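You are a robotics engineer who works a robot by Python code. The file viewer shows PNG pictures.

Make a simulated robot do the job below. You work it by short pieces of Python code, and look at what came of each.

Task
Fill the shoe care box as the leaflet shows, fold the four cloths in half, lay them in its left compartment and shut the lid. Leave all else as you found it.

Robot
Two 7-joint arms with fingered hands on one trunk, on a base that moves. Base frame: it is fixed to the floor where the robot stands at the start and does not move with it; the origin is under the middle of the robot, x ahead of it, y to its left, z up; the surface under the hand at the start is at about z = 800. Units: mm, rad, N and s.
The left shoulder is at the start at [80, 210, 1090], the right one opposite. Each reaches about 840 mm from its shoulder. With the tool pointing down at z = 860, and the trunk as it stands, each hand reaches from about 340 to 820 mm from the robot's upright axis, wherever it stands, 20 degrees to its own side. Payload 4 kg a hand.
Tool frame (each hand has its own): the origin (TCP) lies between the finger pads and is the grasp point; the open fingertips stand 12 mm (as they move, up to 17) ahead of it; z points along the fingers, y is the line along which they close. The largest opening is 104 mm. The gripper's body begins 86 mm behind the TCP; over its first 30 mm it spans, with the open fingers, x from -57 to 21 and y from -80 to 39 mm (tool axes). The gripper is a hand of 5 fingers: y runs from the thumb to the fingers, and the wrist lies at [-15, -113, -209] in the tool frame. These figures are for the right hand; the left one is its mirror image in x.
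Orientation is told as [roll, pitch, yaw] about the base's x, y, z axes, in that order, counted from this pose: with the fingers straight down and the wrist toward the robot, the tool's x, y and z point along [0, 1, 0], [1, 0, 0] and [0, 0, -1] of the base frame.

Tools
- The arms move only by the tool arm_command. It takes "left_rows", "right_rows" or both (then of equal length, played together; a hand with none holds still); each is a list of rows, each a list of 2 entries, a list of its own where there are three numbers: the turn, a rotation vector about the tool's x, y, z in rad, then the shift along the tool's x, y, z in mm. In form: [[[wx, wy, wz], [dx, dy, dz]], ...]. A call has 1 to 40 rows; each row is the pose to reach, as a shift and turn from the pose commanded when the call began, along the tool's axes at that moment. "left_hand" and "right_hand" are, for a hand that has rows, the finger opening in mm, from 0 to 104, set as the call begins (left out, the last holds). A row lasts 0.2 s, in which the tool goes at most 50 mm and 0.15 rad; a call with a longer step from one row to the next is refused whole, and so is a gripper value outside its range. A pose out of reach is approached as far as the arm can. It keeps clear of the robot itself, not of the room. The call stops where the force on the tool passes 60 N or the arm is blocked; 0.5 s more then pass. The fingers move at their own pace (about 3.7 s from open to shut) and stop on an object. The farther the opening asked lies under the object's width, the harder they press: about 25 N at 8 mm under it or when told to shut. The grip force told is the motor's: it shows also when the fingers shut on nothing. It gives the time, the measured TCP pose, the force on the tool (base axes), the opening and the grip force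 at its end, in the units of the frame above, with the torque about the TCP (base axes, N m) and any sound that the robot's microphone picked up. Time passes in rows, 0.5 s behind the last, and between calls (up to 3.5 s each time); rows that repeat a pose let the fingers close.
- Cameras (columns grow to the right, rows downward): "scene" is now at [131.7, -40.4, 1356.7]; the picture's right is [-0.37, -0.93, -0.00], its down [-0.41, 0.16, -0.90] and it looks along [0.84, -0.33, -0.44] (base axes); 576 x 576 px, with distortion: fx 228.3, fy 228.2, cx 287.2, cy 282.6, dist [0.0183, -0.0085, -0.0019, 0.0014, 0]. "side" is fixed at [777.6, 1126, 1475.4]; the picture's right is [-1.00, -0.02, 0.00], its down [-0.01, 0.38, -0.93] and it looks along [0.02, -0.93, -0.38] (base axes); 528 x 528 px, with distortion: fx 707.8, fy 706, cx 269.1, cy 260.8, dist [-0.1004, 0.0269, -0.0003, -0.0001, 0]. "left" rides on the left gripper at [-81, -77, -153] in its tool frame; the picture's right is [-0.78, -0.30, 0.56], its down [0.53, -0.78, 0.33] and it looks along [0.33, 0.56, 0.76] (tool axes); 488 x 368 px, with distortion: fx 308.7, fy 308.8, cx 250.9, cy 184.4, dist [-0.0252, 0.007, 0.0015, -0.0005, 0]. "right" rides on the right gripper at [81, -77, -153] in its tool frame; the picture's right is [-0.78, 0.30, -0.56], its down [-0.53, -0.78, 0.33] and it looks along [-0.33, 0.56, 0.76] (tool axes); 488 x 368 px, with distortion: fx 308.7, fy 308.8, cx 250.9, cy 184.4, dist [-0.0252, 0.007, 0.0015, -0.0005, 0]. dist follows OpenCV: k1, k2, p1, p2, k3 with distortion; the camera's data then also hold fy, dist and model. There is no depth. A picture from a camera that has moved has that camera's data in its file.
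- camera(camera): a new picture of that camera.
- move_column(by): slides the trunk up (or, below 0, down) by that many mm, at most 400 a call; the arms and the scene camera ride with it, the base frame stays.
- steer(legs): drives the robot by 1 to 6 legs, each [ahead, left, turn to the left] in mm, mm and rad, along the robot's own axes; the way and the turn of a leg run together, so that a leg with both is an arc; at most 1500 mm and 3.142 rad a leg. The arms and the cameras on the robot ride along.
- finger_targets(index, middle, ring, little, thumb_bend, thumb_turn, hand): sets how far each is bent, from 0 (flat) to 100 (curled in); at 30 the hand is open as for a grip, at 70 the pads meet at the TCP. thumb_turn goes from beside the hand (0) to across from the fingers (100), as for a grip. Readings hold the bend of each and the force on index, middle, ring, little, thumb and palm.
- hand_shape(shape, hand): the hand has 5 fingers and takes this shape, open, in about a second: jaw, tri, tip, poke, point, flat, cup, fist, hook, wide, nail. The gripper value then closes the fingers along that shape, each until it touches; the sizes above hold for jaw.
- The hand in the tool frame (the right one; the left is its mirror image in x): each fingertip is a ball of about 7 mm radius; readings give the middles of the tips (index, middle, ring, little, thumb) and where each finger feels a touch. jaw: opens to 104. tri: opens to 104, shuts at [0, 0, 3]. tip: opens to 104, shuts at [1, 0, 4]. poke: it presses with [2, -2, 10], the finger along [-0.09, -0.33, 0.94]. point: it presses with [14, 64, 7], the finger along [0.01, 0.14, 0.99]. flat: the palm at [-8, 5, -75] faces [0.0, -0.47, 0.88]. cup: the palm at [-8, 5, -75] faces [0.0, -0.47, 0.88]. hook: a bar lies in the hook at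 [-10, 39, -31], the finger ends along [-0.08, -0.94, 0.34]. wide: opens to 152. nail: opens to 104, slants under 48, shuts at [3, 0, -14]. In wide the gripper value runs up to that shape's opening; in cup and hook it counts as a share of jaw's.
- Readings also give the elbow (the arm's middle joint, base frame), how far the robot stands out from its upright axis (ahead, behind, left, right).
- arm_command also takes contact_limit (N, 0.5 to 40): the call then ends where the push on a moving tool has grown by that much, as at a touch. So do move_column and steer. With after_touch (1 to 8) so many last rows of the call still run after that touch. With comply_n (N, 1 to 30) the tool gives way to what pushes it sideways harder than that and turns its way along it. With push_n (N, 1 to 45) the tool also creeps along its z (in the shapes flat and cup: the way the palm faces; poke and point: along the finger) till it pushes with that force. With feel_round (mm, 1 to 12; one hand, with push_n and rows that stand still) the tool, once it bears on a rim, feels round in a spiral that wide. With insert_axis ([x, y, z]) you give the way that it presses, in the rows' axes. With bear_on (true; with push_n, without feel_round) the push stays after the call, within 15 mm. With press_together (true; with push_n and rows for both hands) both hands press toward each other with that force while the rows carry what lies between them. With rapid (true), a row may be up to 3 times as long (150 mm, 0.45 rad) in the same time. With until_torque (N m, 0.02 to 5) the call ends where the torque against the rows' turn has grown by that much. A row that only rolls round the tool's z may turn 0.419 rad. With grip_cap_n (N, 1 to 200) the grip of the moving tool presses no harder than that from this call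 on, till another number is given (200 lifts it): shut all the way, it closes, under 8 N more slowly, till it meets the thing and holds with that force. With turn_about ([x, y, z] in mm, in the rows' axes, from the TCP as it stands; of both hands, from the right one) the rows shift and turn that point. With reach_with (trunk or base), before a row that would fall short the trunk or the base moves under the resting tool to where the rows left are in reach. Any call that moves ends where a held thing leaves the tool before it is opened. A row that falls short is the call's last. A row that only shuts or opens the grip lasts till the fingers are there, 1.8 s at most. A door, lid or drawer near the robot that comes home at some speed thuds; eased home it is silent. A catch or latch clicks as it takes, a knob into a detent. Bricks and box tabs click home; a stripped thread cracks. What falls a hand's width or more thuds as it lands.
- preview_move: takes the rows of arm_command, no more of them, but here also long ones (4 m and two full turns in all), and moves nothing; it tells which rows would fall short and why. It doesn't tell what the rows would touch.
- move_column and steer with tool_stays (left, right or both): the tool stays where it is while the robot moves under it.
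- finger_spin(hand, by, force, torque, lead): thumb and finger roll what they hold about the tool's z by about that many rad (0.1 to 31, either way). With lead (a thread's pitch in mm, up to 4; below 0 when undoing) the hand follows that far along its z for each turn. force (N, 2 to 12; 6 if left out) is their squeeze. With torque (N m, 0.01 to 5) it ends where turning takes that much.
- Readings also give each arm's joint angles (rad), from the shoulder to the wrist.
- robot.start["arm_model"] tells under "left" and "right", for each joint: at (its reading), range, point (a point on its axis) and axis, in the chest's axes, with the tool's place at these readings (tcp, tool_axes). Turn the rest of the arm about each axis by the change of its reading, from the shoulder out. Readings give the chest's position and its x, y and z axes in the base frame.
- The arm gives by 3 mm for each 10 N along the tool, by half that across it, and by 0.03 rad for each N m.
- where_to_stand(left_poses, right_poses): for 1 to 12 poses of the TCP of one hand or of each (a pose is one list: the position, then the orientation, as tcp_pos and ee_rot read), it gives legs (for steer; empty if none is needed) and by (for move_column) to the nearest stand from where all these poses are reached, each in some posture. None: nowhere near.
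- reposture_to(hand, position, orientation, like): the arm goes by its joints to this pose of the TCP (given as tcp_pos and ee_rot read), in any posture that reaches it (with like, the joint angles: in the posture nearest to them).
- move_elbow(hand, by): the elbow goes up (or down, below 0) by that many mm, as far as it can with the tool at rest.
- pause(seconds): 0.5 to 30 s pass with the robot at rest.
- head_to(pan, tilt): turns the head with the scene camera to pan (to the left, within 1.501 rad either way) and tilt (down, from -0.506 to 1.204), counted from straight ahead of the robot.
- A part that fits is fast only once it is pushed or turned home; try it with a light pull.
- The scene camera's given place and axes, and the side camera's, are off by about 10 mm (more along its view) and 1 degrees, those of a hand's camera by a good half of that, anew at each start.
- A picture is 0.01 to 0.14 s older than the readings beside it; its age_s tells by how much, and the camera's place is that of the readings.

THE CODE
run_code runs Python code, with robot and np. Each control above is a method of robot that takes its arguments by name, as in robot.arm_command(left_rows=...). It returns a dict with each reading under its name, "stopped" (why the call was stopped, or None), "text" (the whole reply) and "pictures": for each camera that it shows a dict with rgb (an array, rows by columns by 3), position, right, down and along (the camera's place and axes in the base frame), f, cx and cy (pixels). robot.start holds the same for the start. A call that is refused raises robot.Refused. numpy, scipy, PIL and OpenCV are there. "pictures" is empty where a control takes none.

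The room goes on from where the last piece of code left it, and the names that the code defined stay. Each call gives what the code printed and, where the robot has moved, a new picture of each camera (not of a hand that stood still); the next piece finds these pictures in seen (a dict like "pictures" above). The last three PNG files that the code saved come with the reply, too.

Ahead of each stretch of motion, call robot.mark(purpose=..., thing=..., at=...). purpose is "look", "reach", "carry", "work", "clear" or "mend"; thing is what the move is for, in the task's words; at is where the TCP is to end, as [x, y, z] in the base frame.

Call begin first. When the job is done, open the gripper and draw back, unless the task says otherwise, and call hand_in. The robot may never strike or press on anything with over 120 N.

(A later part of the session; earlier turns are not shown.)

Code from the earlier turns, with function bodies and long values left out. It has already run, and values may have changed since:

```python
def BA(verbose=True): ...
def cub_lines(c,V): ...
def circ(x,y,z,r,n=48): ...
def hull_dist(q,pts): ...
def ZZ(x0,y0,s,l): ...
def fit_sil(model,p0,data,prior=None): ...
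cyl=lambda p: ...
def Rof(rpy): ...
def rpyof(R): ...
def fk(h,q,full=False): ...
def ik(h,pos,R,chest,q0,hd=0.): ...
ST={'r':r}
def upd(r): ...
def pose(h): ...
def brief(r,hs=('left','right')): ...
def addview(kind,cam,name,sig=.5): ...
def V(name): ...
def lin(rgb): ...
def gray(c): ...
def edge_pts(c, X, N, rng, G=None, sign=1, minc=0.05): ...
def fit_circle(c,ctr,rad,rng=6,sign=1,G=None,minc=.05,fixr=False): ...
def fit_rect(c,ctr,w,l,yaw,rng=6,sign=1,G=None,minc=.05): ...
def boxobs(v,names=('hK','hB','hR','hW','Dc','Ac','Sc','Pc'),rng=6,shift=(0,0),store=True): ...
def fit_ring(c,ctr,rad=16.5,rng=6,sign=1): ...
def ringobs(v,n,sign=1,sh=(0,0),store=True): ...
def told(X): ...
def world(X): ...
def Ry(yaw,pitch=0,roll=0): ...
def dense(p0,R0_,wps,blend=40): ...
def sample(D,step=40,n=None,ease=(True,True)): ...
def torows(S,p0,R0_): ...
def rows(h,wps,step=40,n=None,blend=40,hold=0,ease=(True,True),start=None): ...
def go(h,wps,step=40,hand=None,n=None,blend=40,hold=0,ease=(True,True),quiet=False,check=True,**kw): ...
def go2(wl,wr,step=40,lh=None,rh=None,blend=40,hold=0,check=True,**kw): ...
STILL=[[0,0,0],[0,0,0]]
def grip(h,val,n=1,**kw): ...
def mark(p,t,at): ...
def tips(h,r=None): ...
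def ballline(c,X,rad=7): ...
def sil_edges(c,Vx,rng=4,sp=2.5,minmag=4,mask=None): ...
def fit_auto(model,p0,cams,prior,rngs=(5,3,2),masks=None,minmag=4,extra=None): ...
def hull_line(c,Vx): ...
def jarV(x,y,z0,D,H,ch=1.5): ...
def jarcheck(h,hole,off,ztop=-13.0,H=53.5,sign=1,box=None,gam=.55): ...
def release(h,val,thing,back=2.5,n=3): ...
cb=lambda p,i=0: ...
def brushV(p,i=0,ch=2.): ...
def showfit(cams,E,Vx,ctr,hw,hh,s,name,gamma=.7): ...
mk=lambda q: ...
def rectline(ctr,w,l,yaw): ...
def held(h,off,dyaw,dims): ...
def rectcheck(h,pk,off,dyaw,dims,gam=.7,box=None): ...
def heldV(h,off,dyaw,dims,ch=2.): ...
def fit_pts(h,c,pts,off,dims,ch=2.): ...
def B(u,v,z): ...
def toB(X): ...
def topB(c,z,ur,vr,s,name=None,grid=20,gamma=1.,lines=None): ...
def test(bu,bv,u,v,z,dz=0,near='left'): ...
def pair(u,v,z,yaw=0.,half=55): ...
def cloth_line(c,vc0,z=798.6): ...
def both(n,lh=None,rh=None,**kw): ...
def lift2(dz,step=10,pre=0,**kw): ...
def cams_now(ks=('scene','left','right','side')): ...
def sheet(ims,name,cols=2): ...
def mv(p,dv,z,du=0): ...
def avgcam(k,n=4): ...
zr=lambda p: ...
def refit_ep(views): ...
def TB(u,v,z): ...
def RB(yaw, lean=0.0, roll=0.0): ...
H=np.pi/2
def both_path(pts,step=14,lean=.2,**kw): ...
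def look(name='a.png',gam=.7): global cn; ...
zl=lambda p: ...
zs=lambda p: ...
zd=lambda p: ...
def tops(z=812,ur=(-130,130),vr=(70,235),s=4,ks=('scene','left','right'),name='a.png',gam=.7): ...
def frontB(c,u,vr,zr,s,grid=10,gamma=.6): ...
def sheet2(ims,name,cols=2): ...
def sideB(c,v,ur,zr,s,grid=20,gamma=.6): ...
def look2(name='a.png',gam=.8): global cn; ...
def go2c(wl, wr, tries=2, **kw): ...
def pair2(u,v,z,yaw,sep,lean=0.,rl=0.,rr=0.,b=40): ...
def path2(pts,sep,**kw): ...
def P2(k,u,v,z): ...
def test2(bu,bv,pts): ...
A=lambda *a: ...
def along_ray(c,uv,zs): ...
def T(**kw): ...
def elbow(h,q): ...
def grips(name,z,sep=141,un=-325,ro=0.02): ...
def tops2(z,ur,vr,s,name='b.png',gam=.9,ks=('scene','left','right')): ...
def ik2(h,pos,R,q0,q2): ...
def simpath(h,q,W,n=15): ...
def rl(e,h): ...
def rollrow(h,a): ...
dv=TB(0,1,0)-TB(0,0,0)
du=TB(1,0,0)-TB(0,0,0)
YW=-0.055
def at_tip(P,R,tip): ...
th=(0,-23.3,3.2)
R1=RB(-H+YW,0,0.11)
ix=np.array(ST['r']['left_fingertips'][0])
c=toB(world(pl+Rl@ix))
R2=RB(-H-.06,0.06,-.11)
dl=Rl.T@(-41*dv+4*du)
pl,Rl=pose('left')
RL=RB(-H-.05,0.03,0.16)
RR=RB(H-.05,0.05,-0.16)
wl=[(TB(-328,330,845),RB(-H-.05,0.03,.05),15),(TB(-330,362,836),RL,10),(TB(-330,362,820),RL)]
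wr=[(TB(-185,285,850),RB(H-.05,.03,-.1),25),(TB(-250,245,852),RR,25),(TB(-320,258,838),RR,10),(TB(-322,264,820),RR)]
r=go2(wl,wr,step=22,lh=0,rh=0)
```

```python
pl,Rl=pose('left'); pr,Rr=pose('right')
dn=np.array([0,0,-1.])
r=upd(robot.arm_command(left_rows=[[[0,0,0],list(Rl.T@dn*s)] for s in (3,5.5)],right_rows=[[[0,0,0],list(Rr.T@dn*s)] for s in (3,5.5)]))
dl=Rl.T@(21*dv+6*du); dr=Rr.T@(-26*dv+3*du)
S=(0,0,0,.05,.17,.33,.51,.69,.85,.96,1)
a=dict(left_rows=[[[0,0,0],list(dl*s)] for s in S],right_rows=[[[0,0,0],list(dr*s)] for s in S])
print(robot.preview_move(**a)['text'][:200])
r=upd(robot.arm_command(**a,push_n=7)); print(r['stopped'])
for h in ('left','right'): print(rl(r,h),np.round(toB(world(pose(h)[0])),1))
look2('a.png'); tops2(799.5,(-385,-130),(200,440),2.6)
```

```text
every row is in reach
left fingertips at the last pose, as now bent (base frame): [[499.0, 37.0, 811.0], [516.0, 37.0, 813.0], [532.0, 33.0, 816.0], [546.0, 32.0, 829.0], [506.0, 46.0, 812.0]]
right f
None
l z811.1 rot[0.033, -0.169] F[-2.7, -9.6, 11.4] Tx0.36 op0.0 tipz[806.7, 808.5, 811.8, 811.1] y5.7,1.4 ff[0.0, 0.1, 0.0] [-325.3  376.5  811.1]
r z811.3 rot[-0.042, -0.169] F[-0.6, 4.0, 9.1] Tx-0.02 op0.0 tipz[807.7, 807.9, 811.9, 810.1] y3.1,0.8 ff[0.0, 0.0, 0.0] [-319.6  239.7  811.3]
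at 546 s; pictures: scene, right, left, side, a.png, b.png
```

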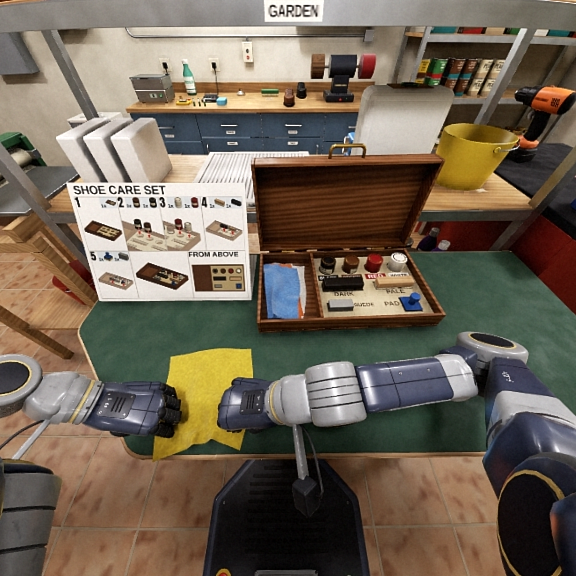

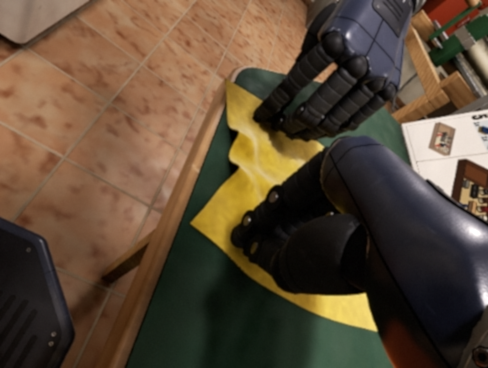

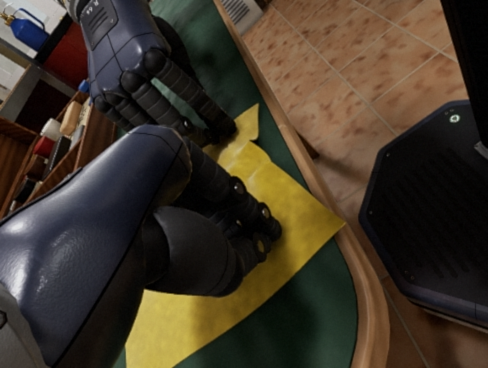

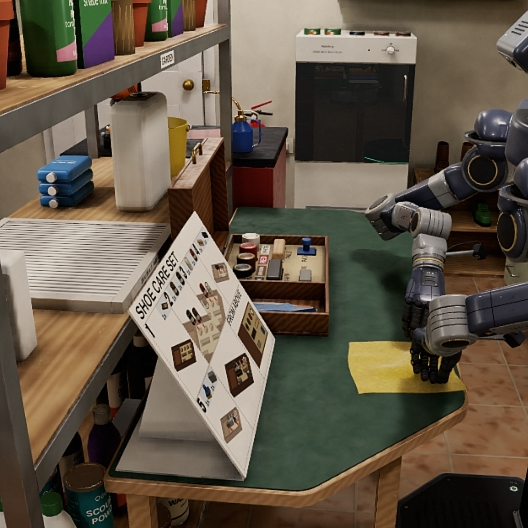

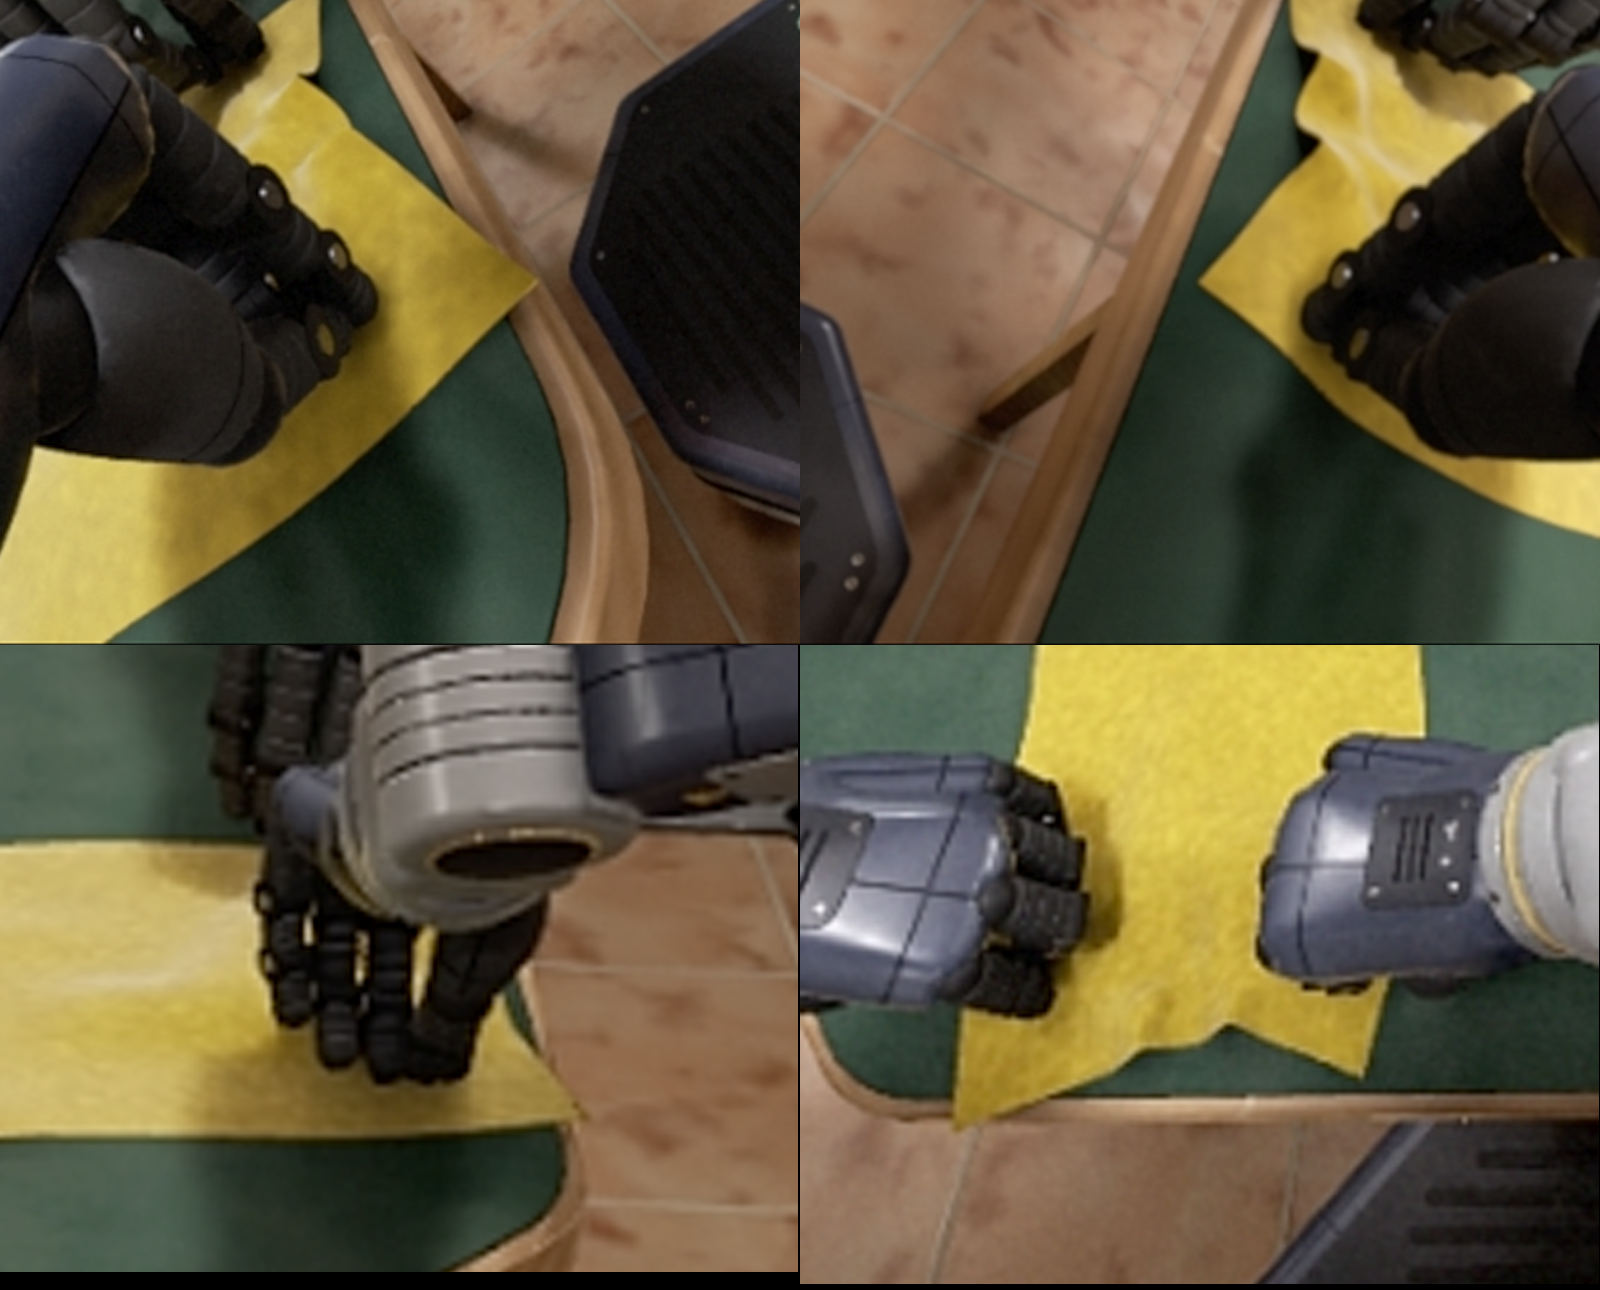

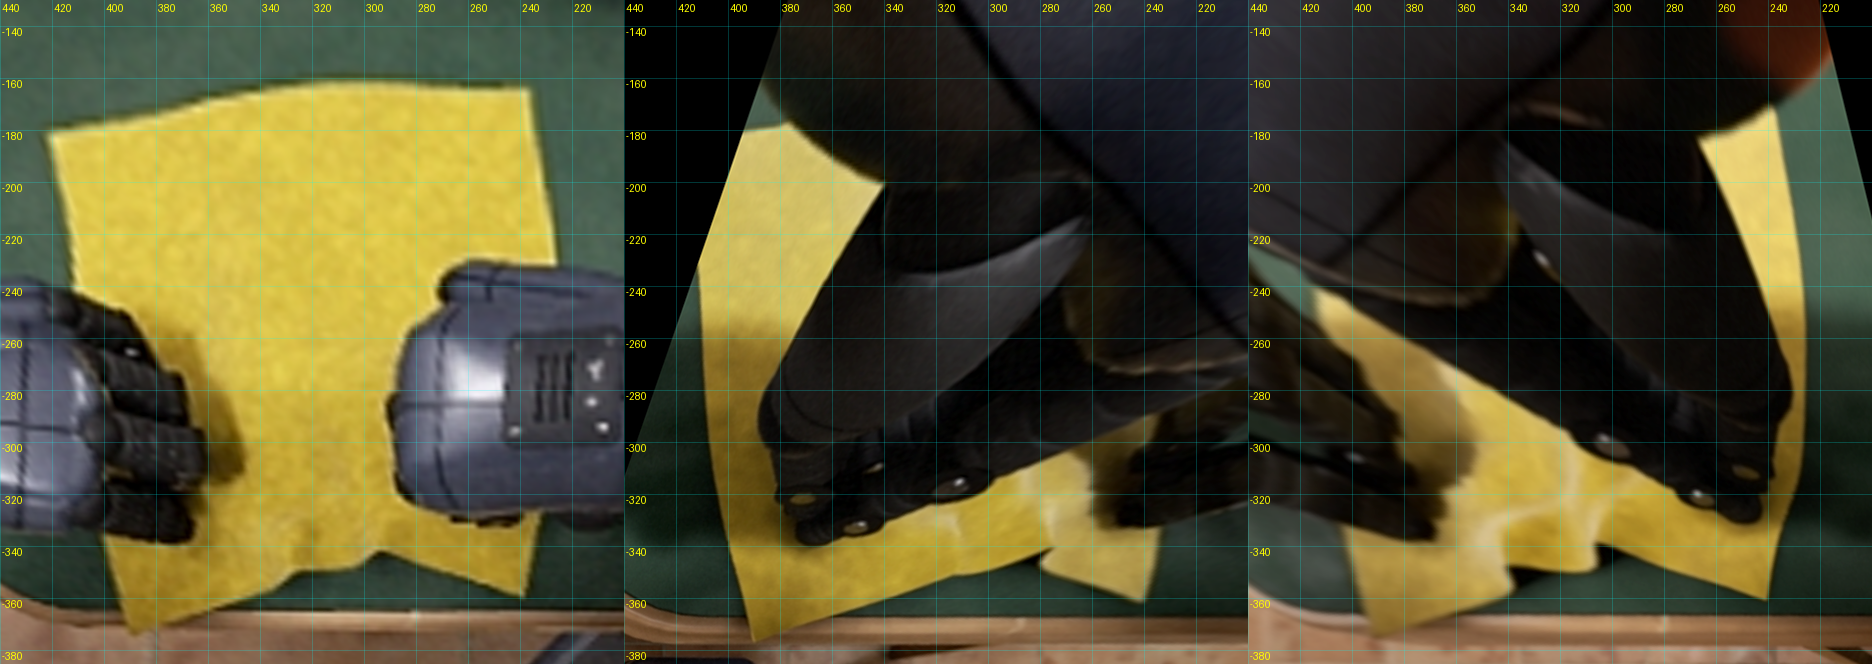

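```python
mark('reach','yellow cloth',TB(-187,321,817))
pl,Rl=pose('left'); pr,Rr=pose('right')
r=go2([(pl+[0,0,20],Rl)],[(pr+[0,0,20],Rr)],step=14,check=False)
YF=0.11; RF=RB(H+YF,0.02,0.0)
wl=[(TB(-325,374,850),RB(-H+.0,0.0,.05))]
wr=[(TB(-290,245,850),RB(H,.04,-.1),25),(TB(-205,285,850),RB(H+.08,.02,-.03),25),(TB(-187,321,834),RF,10),(TB(-187,321,819),RF)]
r=go2(wl,wr,step=22,lh=36,rh=25)
print(rl(r,'right'),r['right_bend'])
look2('a.png'); tops2(799.5,(-300,-140),(215,440),2.8)
```

```text
rows 4
t 549.1 stopped None base [276.9, -165.4, -0.099] chest [275.8, -163.6, 1094.2]
  left [505.8, 38.5, 827.0] [0.038, -0.157, -1.705] F [-1.7, 0.1, -1.1] T [-0.05, -0.17, -0.04] open 0.0 grip 2.7 jaw ff [0.0, 0.0, 0.0, 0.0, 0.1, 0.0]
    tips [[-7.4, 4.5, 4.6], [11.6, 1.1, 2.7], [26.9, 4.0, 0.5], [42.3, 4.3, -12.1], [0.0, -3.8, 1.8]] q [1.864, 1.684, -2.025, 2.236, 2.281, -1.005, -1.691] elb [296.0, 325.0, 1137.0]
  right [498.0, -102.6, 827.4] [-0.042, -0.159, 1.433] F [-1.2, -1.2, 1.8] T [-0.01, -0.12, 0.02] open 0.0 grip 2.7 jaw ff [0.0, 0.1, 0.0, 0.0, 0.1, 0.1]
    tips [[8.4, 4.2, 4.6], [-11.6, 3.1, 4.2], [-28.0, 3.0, -0.4], [-42.1, 5.9, -12.1], [-1.0, -2.3, 1.1]] q [0.469, 0.972, -1.742, 2.283, 0.749, -1.068, 0.286] elb [536.0, -530.0, 928.0]
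  > left joints allow a turn about the tool's z of: [2.967, 0.0]
  > right joints allow a turn about the tool's z of: [1.222, -3.316]
rows 11
t 552.0 stopped None base [276.9, -165.4, -0.097] chest [276.3, -163.2, 1093.7]
  left [502.5, 32.5, 849.9] [0.002, -0.054, -1.662] F [-1.5, 0.0, -0.6] T [-0.05, -0.31, -0.05] open 34.4 grip 0.1 jaw ff [0.0, 0.1, 0.1, 0.0, 0.1, 0.1]
    tips [[-6.5, 24.9, 3.5], [11.2, 26.0, 3.6], [26.8, 26.0, 0.7], [41.8, 27.2, -12.1], [0.1, -26.8, 2.4]] q [1.845, 1.784, -1.895, 2.342, 2.26, -0.976, -1.468] elb [301.0, 321.0, 1163.0]
  right [636.1, -31.5, 819.5] [-0.023, -0.002, 1.6] F [-0.4, -0.6, 3.4] T [-0.25, -0.09, 0.15] open 26.4 grip 0.1 jaw ff [0.0, 0.0, 0.0, 0.0, 0.1, 0.0]
    tips [[6.0, 20.4, 4.3], [-11.5, 20.0, 3.5], [-28.3, 20.5, -0.2], [-42.5, 21.9, -11.8], [-0.2, -21.6, 2.5]] q [0.054, 1.215, -1.442, 1.569, 1.344, -1.054, -0.258] elb [609.0, -441.0, 987.0]
  > left joints allow a turn about the tool's z of: [3.142, 0.0]
  > right joints allow a turn about the tool's z of: [3.142, -2.618]
r z819.5 rot[-0.023, -0.002] F[-0.4, -0.6, 3.4] Tx-0.25 op26.4 tipz[815.1, 816.3, 820.4, 817.0] y20.4,-21.6 ff[0.0, 0.0, 0.1] [60.0, 61.0, 60.0, 60.0, 59.0, 100.0]
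at 552 s; pictures: scene, right, left, side, a.png, b.png
```

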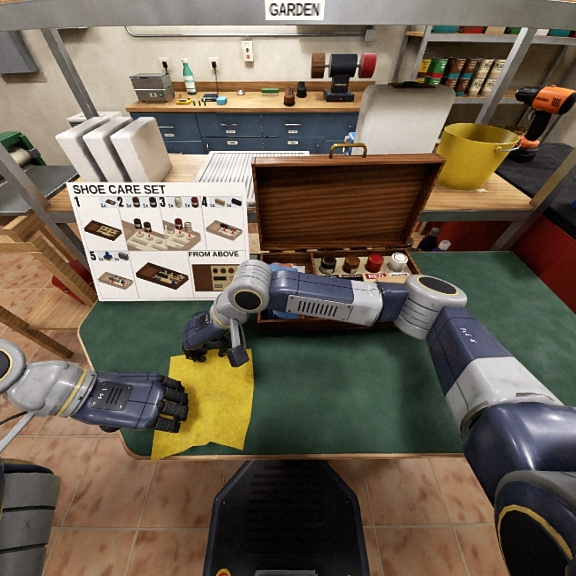

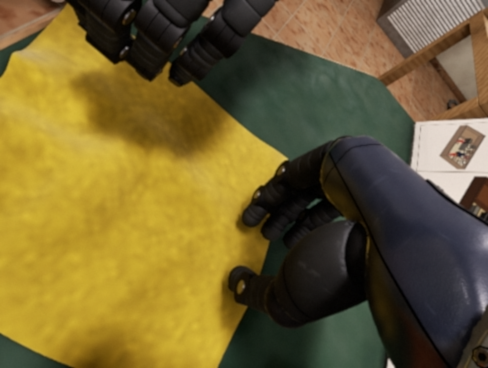

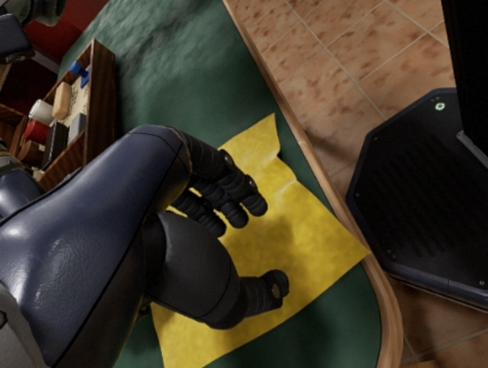

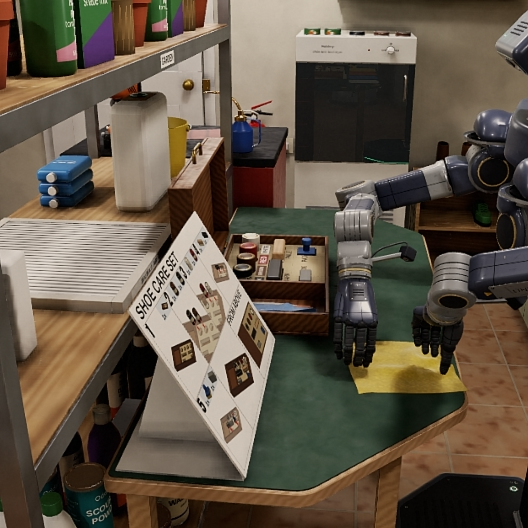

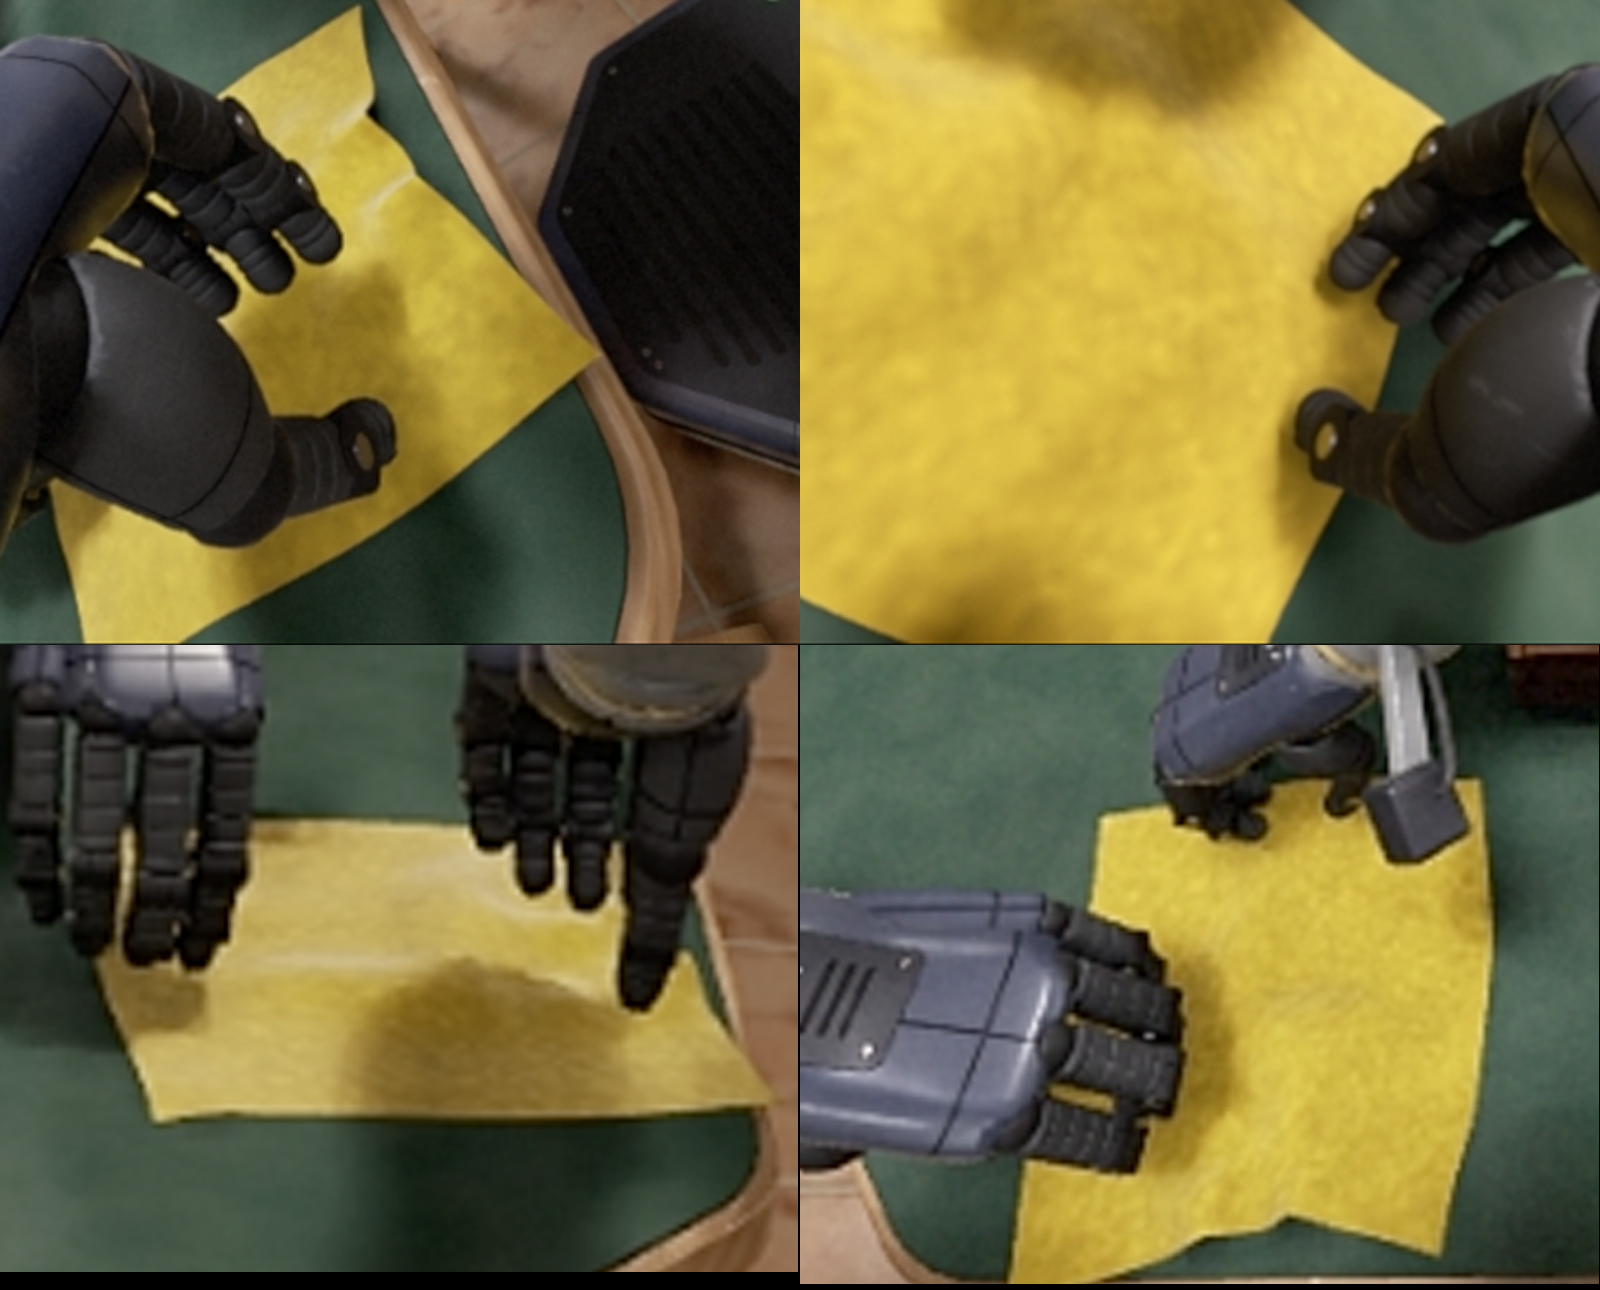

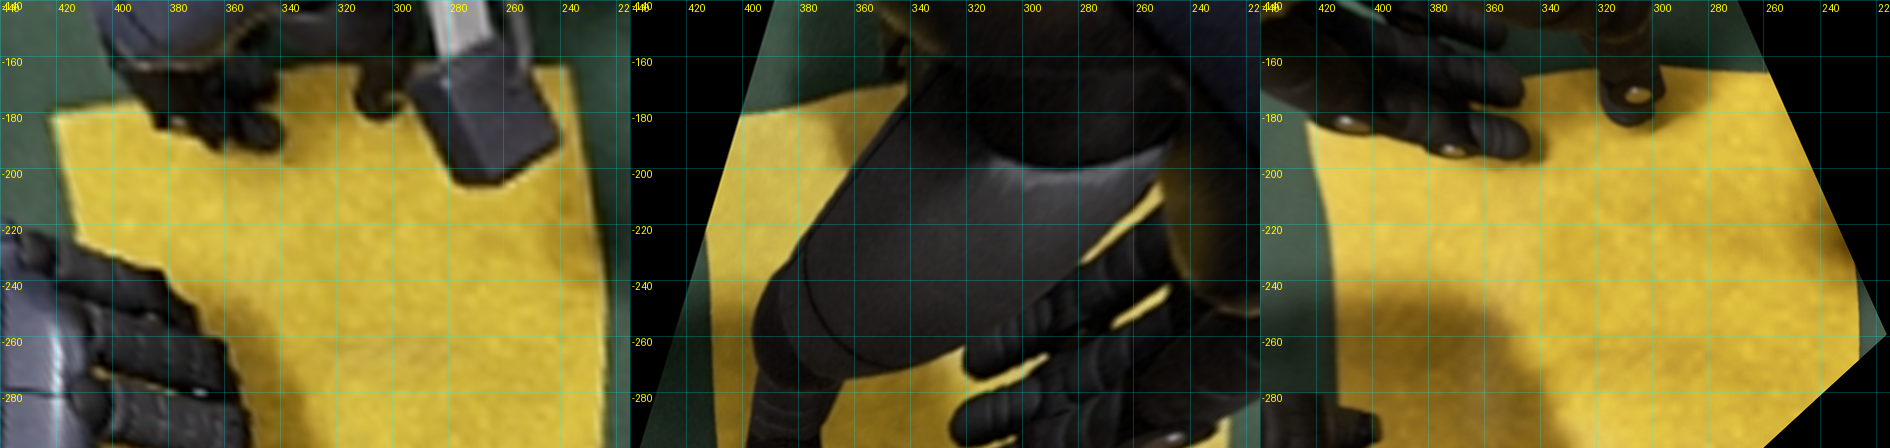

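```python
mark('work','yellow cloth',TB(-187,319.5,812))
r=go('right',[(TB(-187,319.5,814),RF)],n=2,quiet=True)
r=upd(robot.arm_command(right_rows=[STILL]*5,push_n=11)); print(rl(r,'right'),r['right_bend'])
pr,Rr=pose('right'); print([np.round(toB(world(pr+Rr@np.array(t))),1).tolist() for t in r['right_fingertips']])
look2('a.png'); tops2(799.5,(-300,-140),(215,440),2.8)
```

```text
r z811.9 rot[-0.019, 0.003] F[-2.6, -2.3, 10.9] Tx-0.22 op25.6 tipz[807.6, 808.6, 812.4, 808.9] y18.9,-20.4 ff[0.0, 0.1, 0.2] [61.0, 61.0, 61.0, 61.0, 60.0, 100.0]
[[-194.2, 337.1, 807.6], [-177.3, 340.1, 808.6], [-160.9, 340.8, 812.4], [-146.9, 344.7, 824.5], [-184.5, 298.7, 808.9]]
at 554 s; pictures: scene, right, side, a.png, b.png
```

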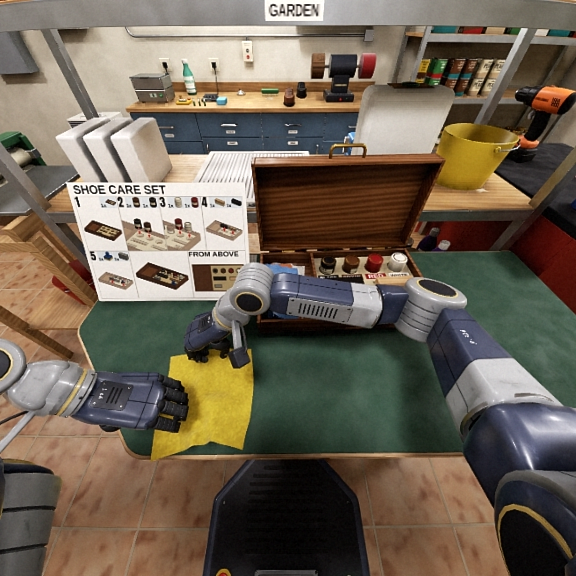

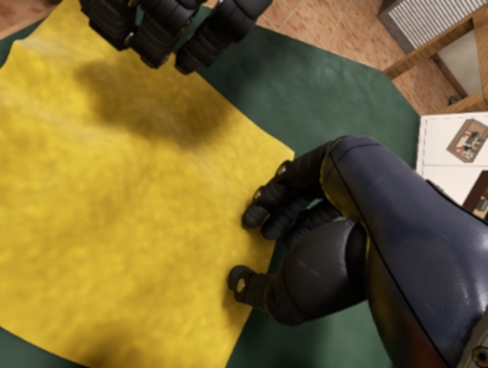

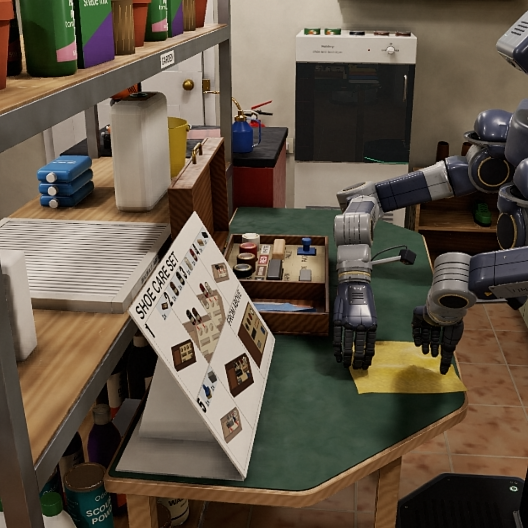

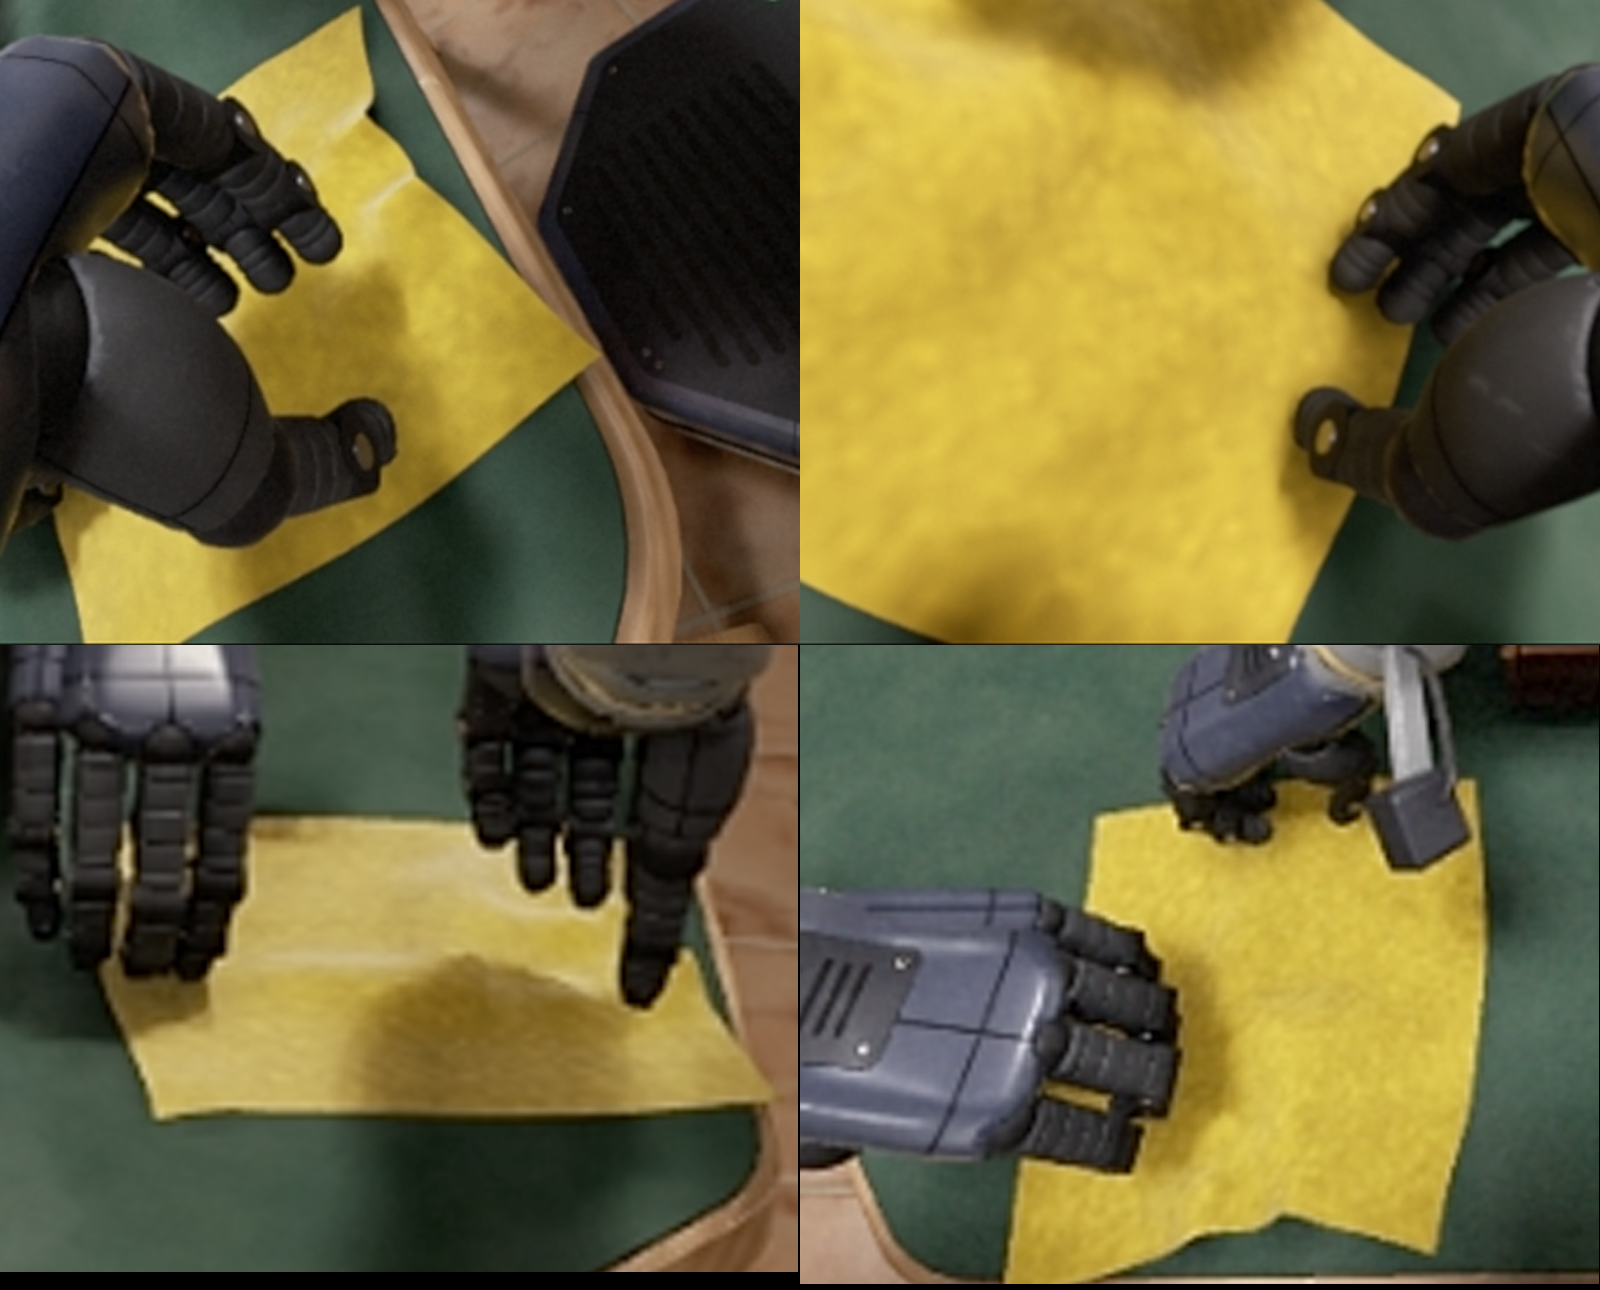

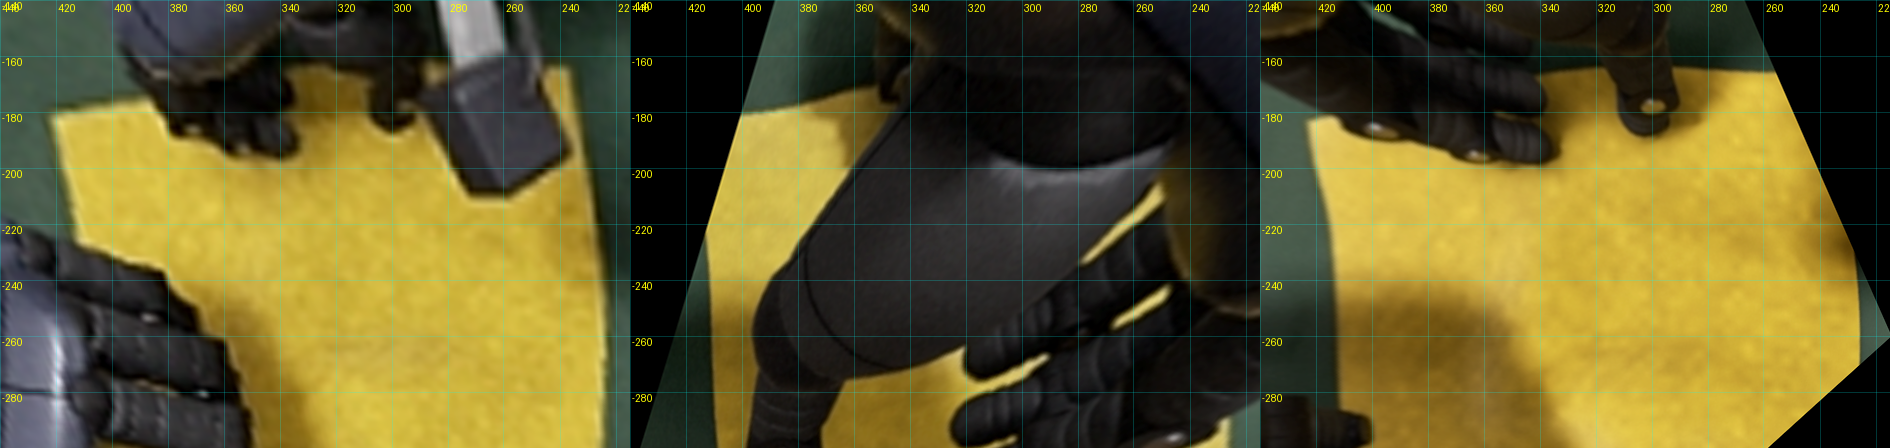

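```python
r=upd(robot.arm_command(right_rows=[rollrow('right',0.02)]*3,push_n=11)); print(rl(r,'right'),r['right_bend'])
r=upd(robot.finger_targets(hand='right',index=71,middle=71,ring=71,little=71)); print(rl(r,'right'),r['right_bend'])
pr,Rr=pose('right'); print([np.round(toB(world(pr+Rr@np.array(t))),1).tolist() for t in r['right_fingertips']])
look2('a.png'); tops2(799.5,(-300,-140),(215,440),2.8)
```

```text
r z811.4 rot[-0.019, 0.007] F[-0.4, 2.1, 10.5] Tx0.12 op21.6 tipz[807.7, 807.6, 811.9, 809.7] y16.8,-16.8 ff[2.0, 0.0, 0.1] [63.0, 62.0, 67.0, 66.0, 62.0, 100.0]
r z812.1 rot[-0.021, 0.004] F[1.4, 3.6, 10.8] Tx0.38 op19.6 tipz[808.1, 810.1, 815.2, 810.0] y15.5,-18.5 ff[2.5, 0.0, 0.0] [63.0, 71.0, 71.0, 71.0, 62.0, 100.0]
[[-193.9, 336.9, 808.1], [-176.2, 328.1, 810.1], [-158.5, 330.0, 815.2], [-146.6, 333.2, 825.7], [-184.4, 303.7, 810.0]]
at 556 s; pictures: scene, right, side, a.png, b.png
```

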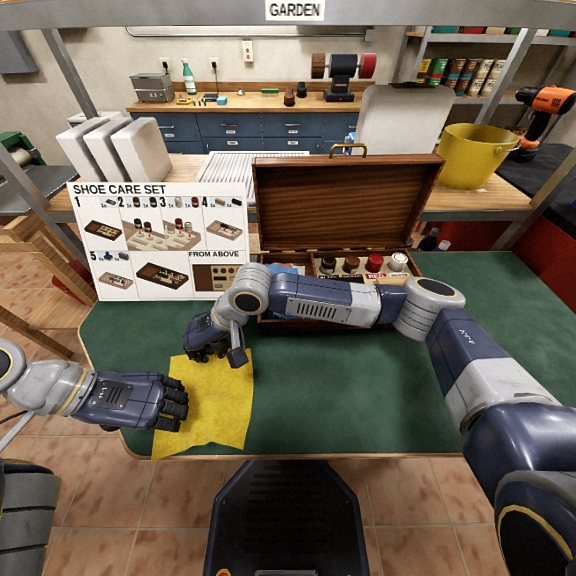

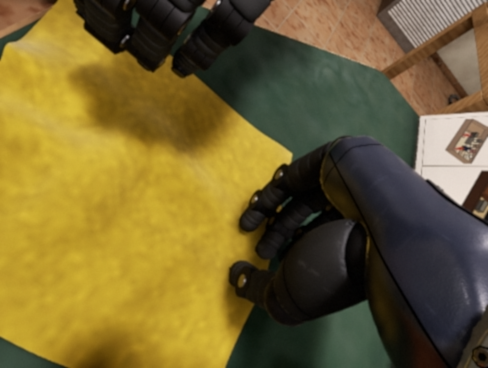

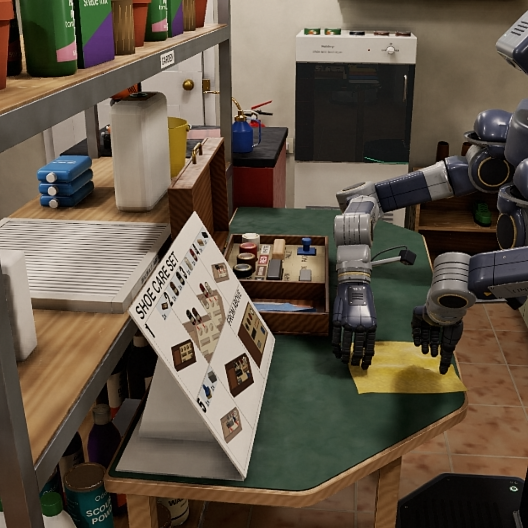

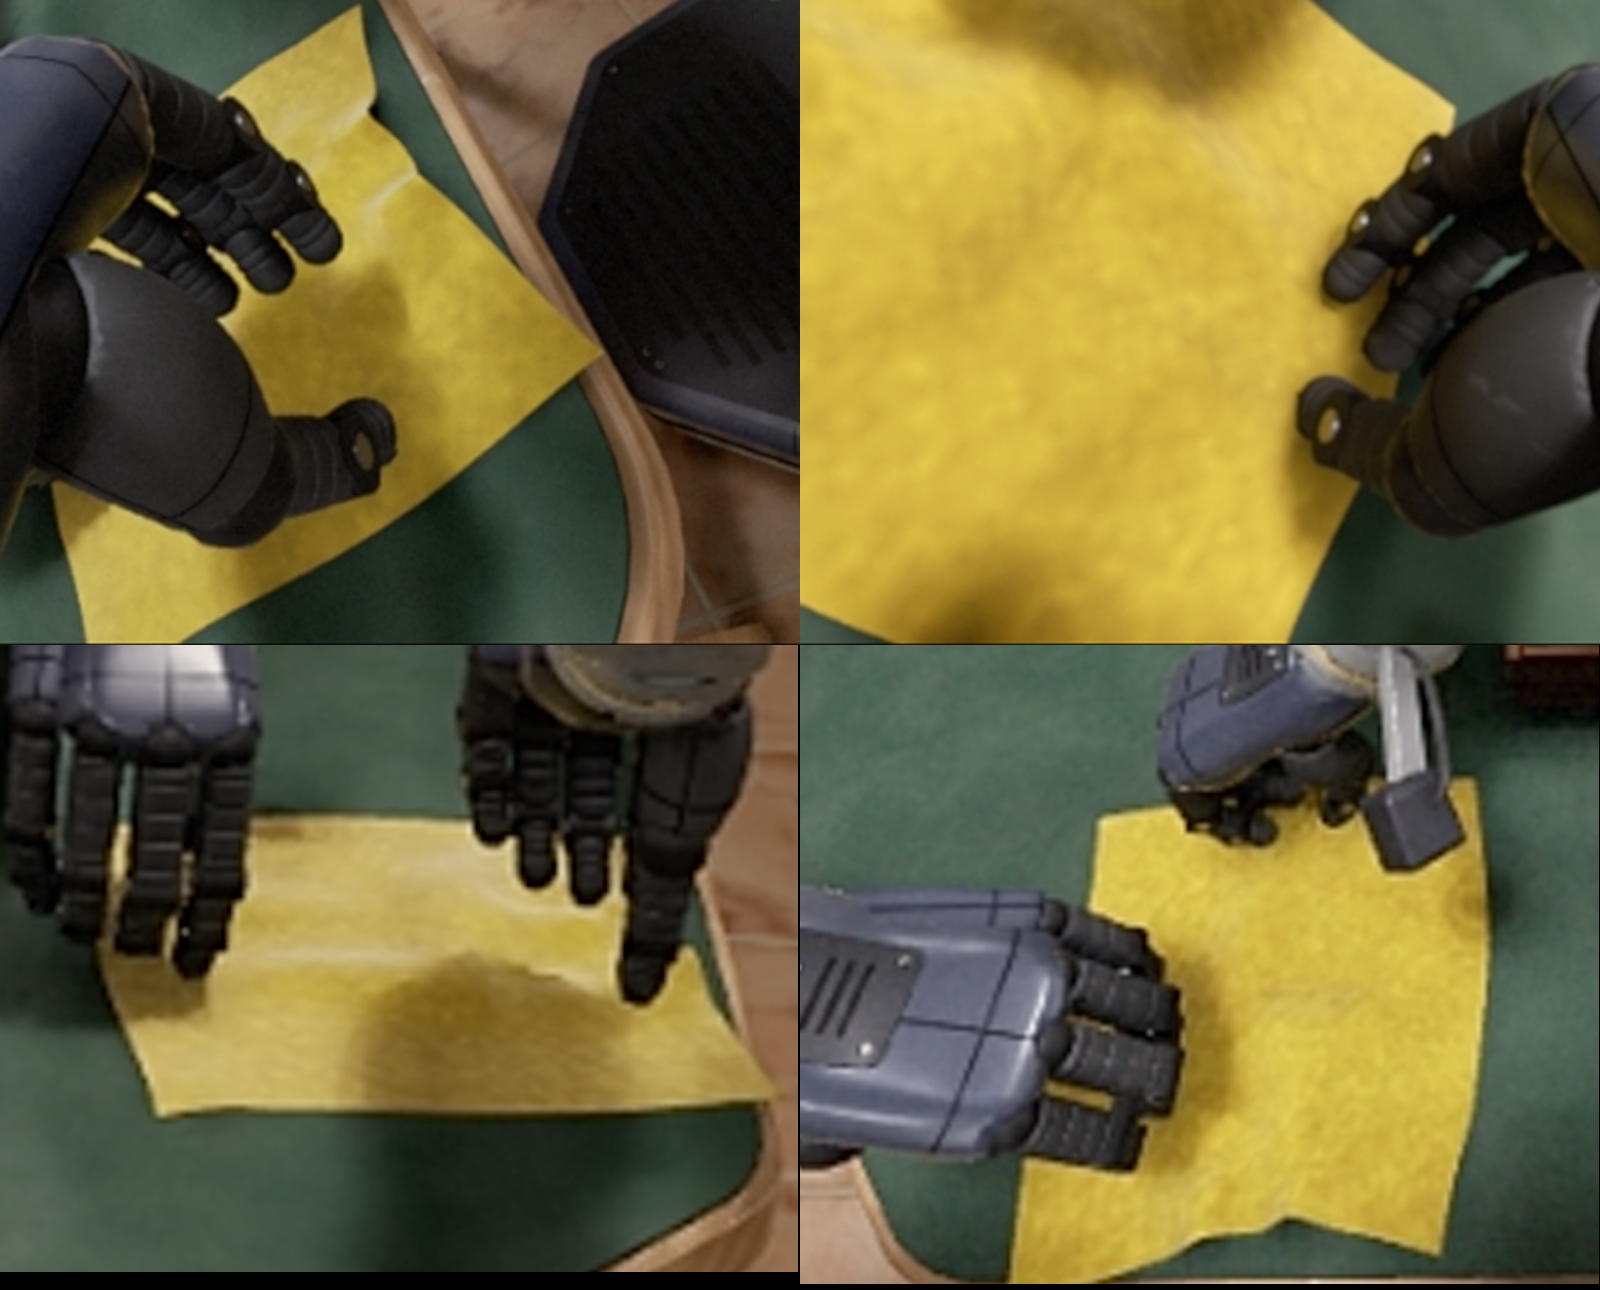

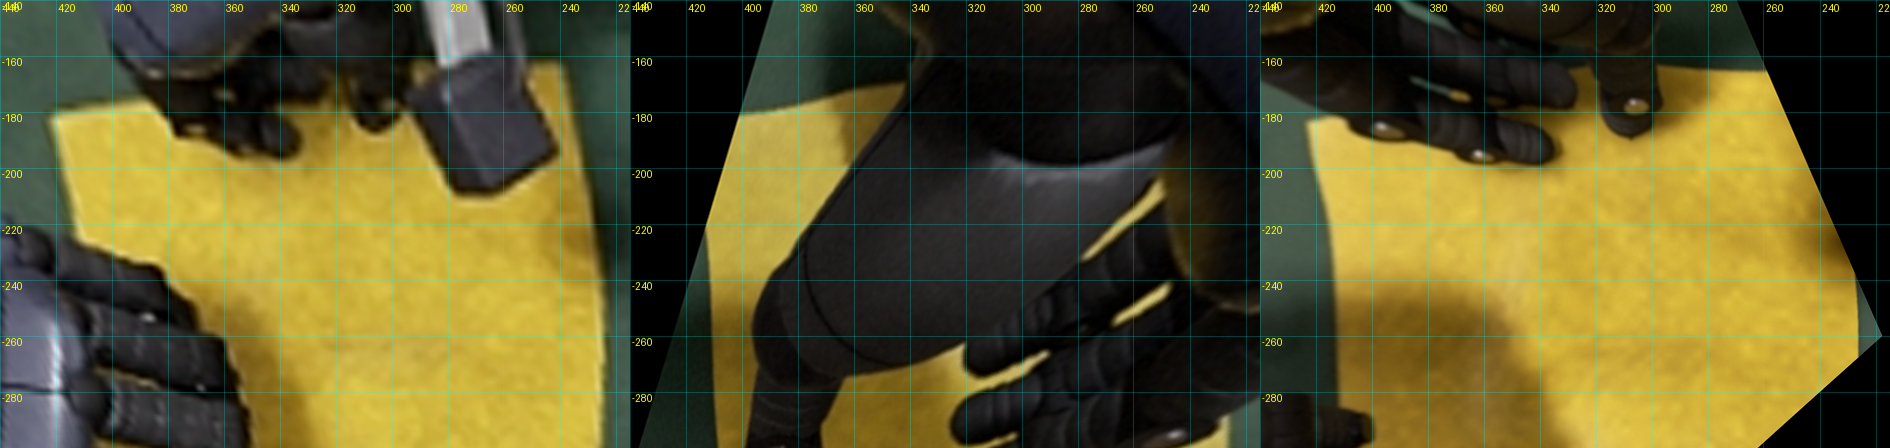

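```python
r=upd(robot.finger_targets(hand='right',index=63,middle=62,ring=62,little=62)); print(rl(r,'right'),r['right_bend'])
pr,Rr=pose('right'); w=rollrow('right',0.02)[0]
S=(.1,.3,.55,.8,.95,1)
r=upd(robot.arm_command(right_rows=[[w,[0,-16*s,0]] for s in S],push_n=8)); print(r['stopped'],rl(r,'right'),r['right_bend'])
pr,Rr=pose('right'); print([np.round(toB(world(pr+Rr@np.array(t))),1).tolist() for t in r['right_fingertips']])
look2('a.png'); tops2(799.5,(-300,-140),(215,440),2.8)
```

```text
r z811.8 rot[-0.016, 0.01] F[3.9, 2.7, 13.3] Tx0.08 op20.8 tipz[807.0, 808.2, 811.8, 810.5] y16.9,-17.9 ff[1.4, 0.0, 0.0] [62.0, 63.0, 62.0, 62.0, 60.0, 100.0]
None r z813.1 rot[-0.012, 0.033] F[-2.4, 2.2, 9.3] Tx0.34 op21.6 tipz[806.6, 809.1, 812.6, 811.4] y17.3,-17.9 ff[2.4, 0.0, 0.1] [61.0, 62.0, 62.0, 62.0, 60.0, 100.0]
[[-194.4, 321.3, 806.6], [-177.5, 322.8, 809.1], [-160.8, 325.6, 812.6], [-147.0, 330.0, 824.5], [-185.8, 287.0, 811.4]]
at 559 s; pictures: scene, right, side, a.png, b.png
```

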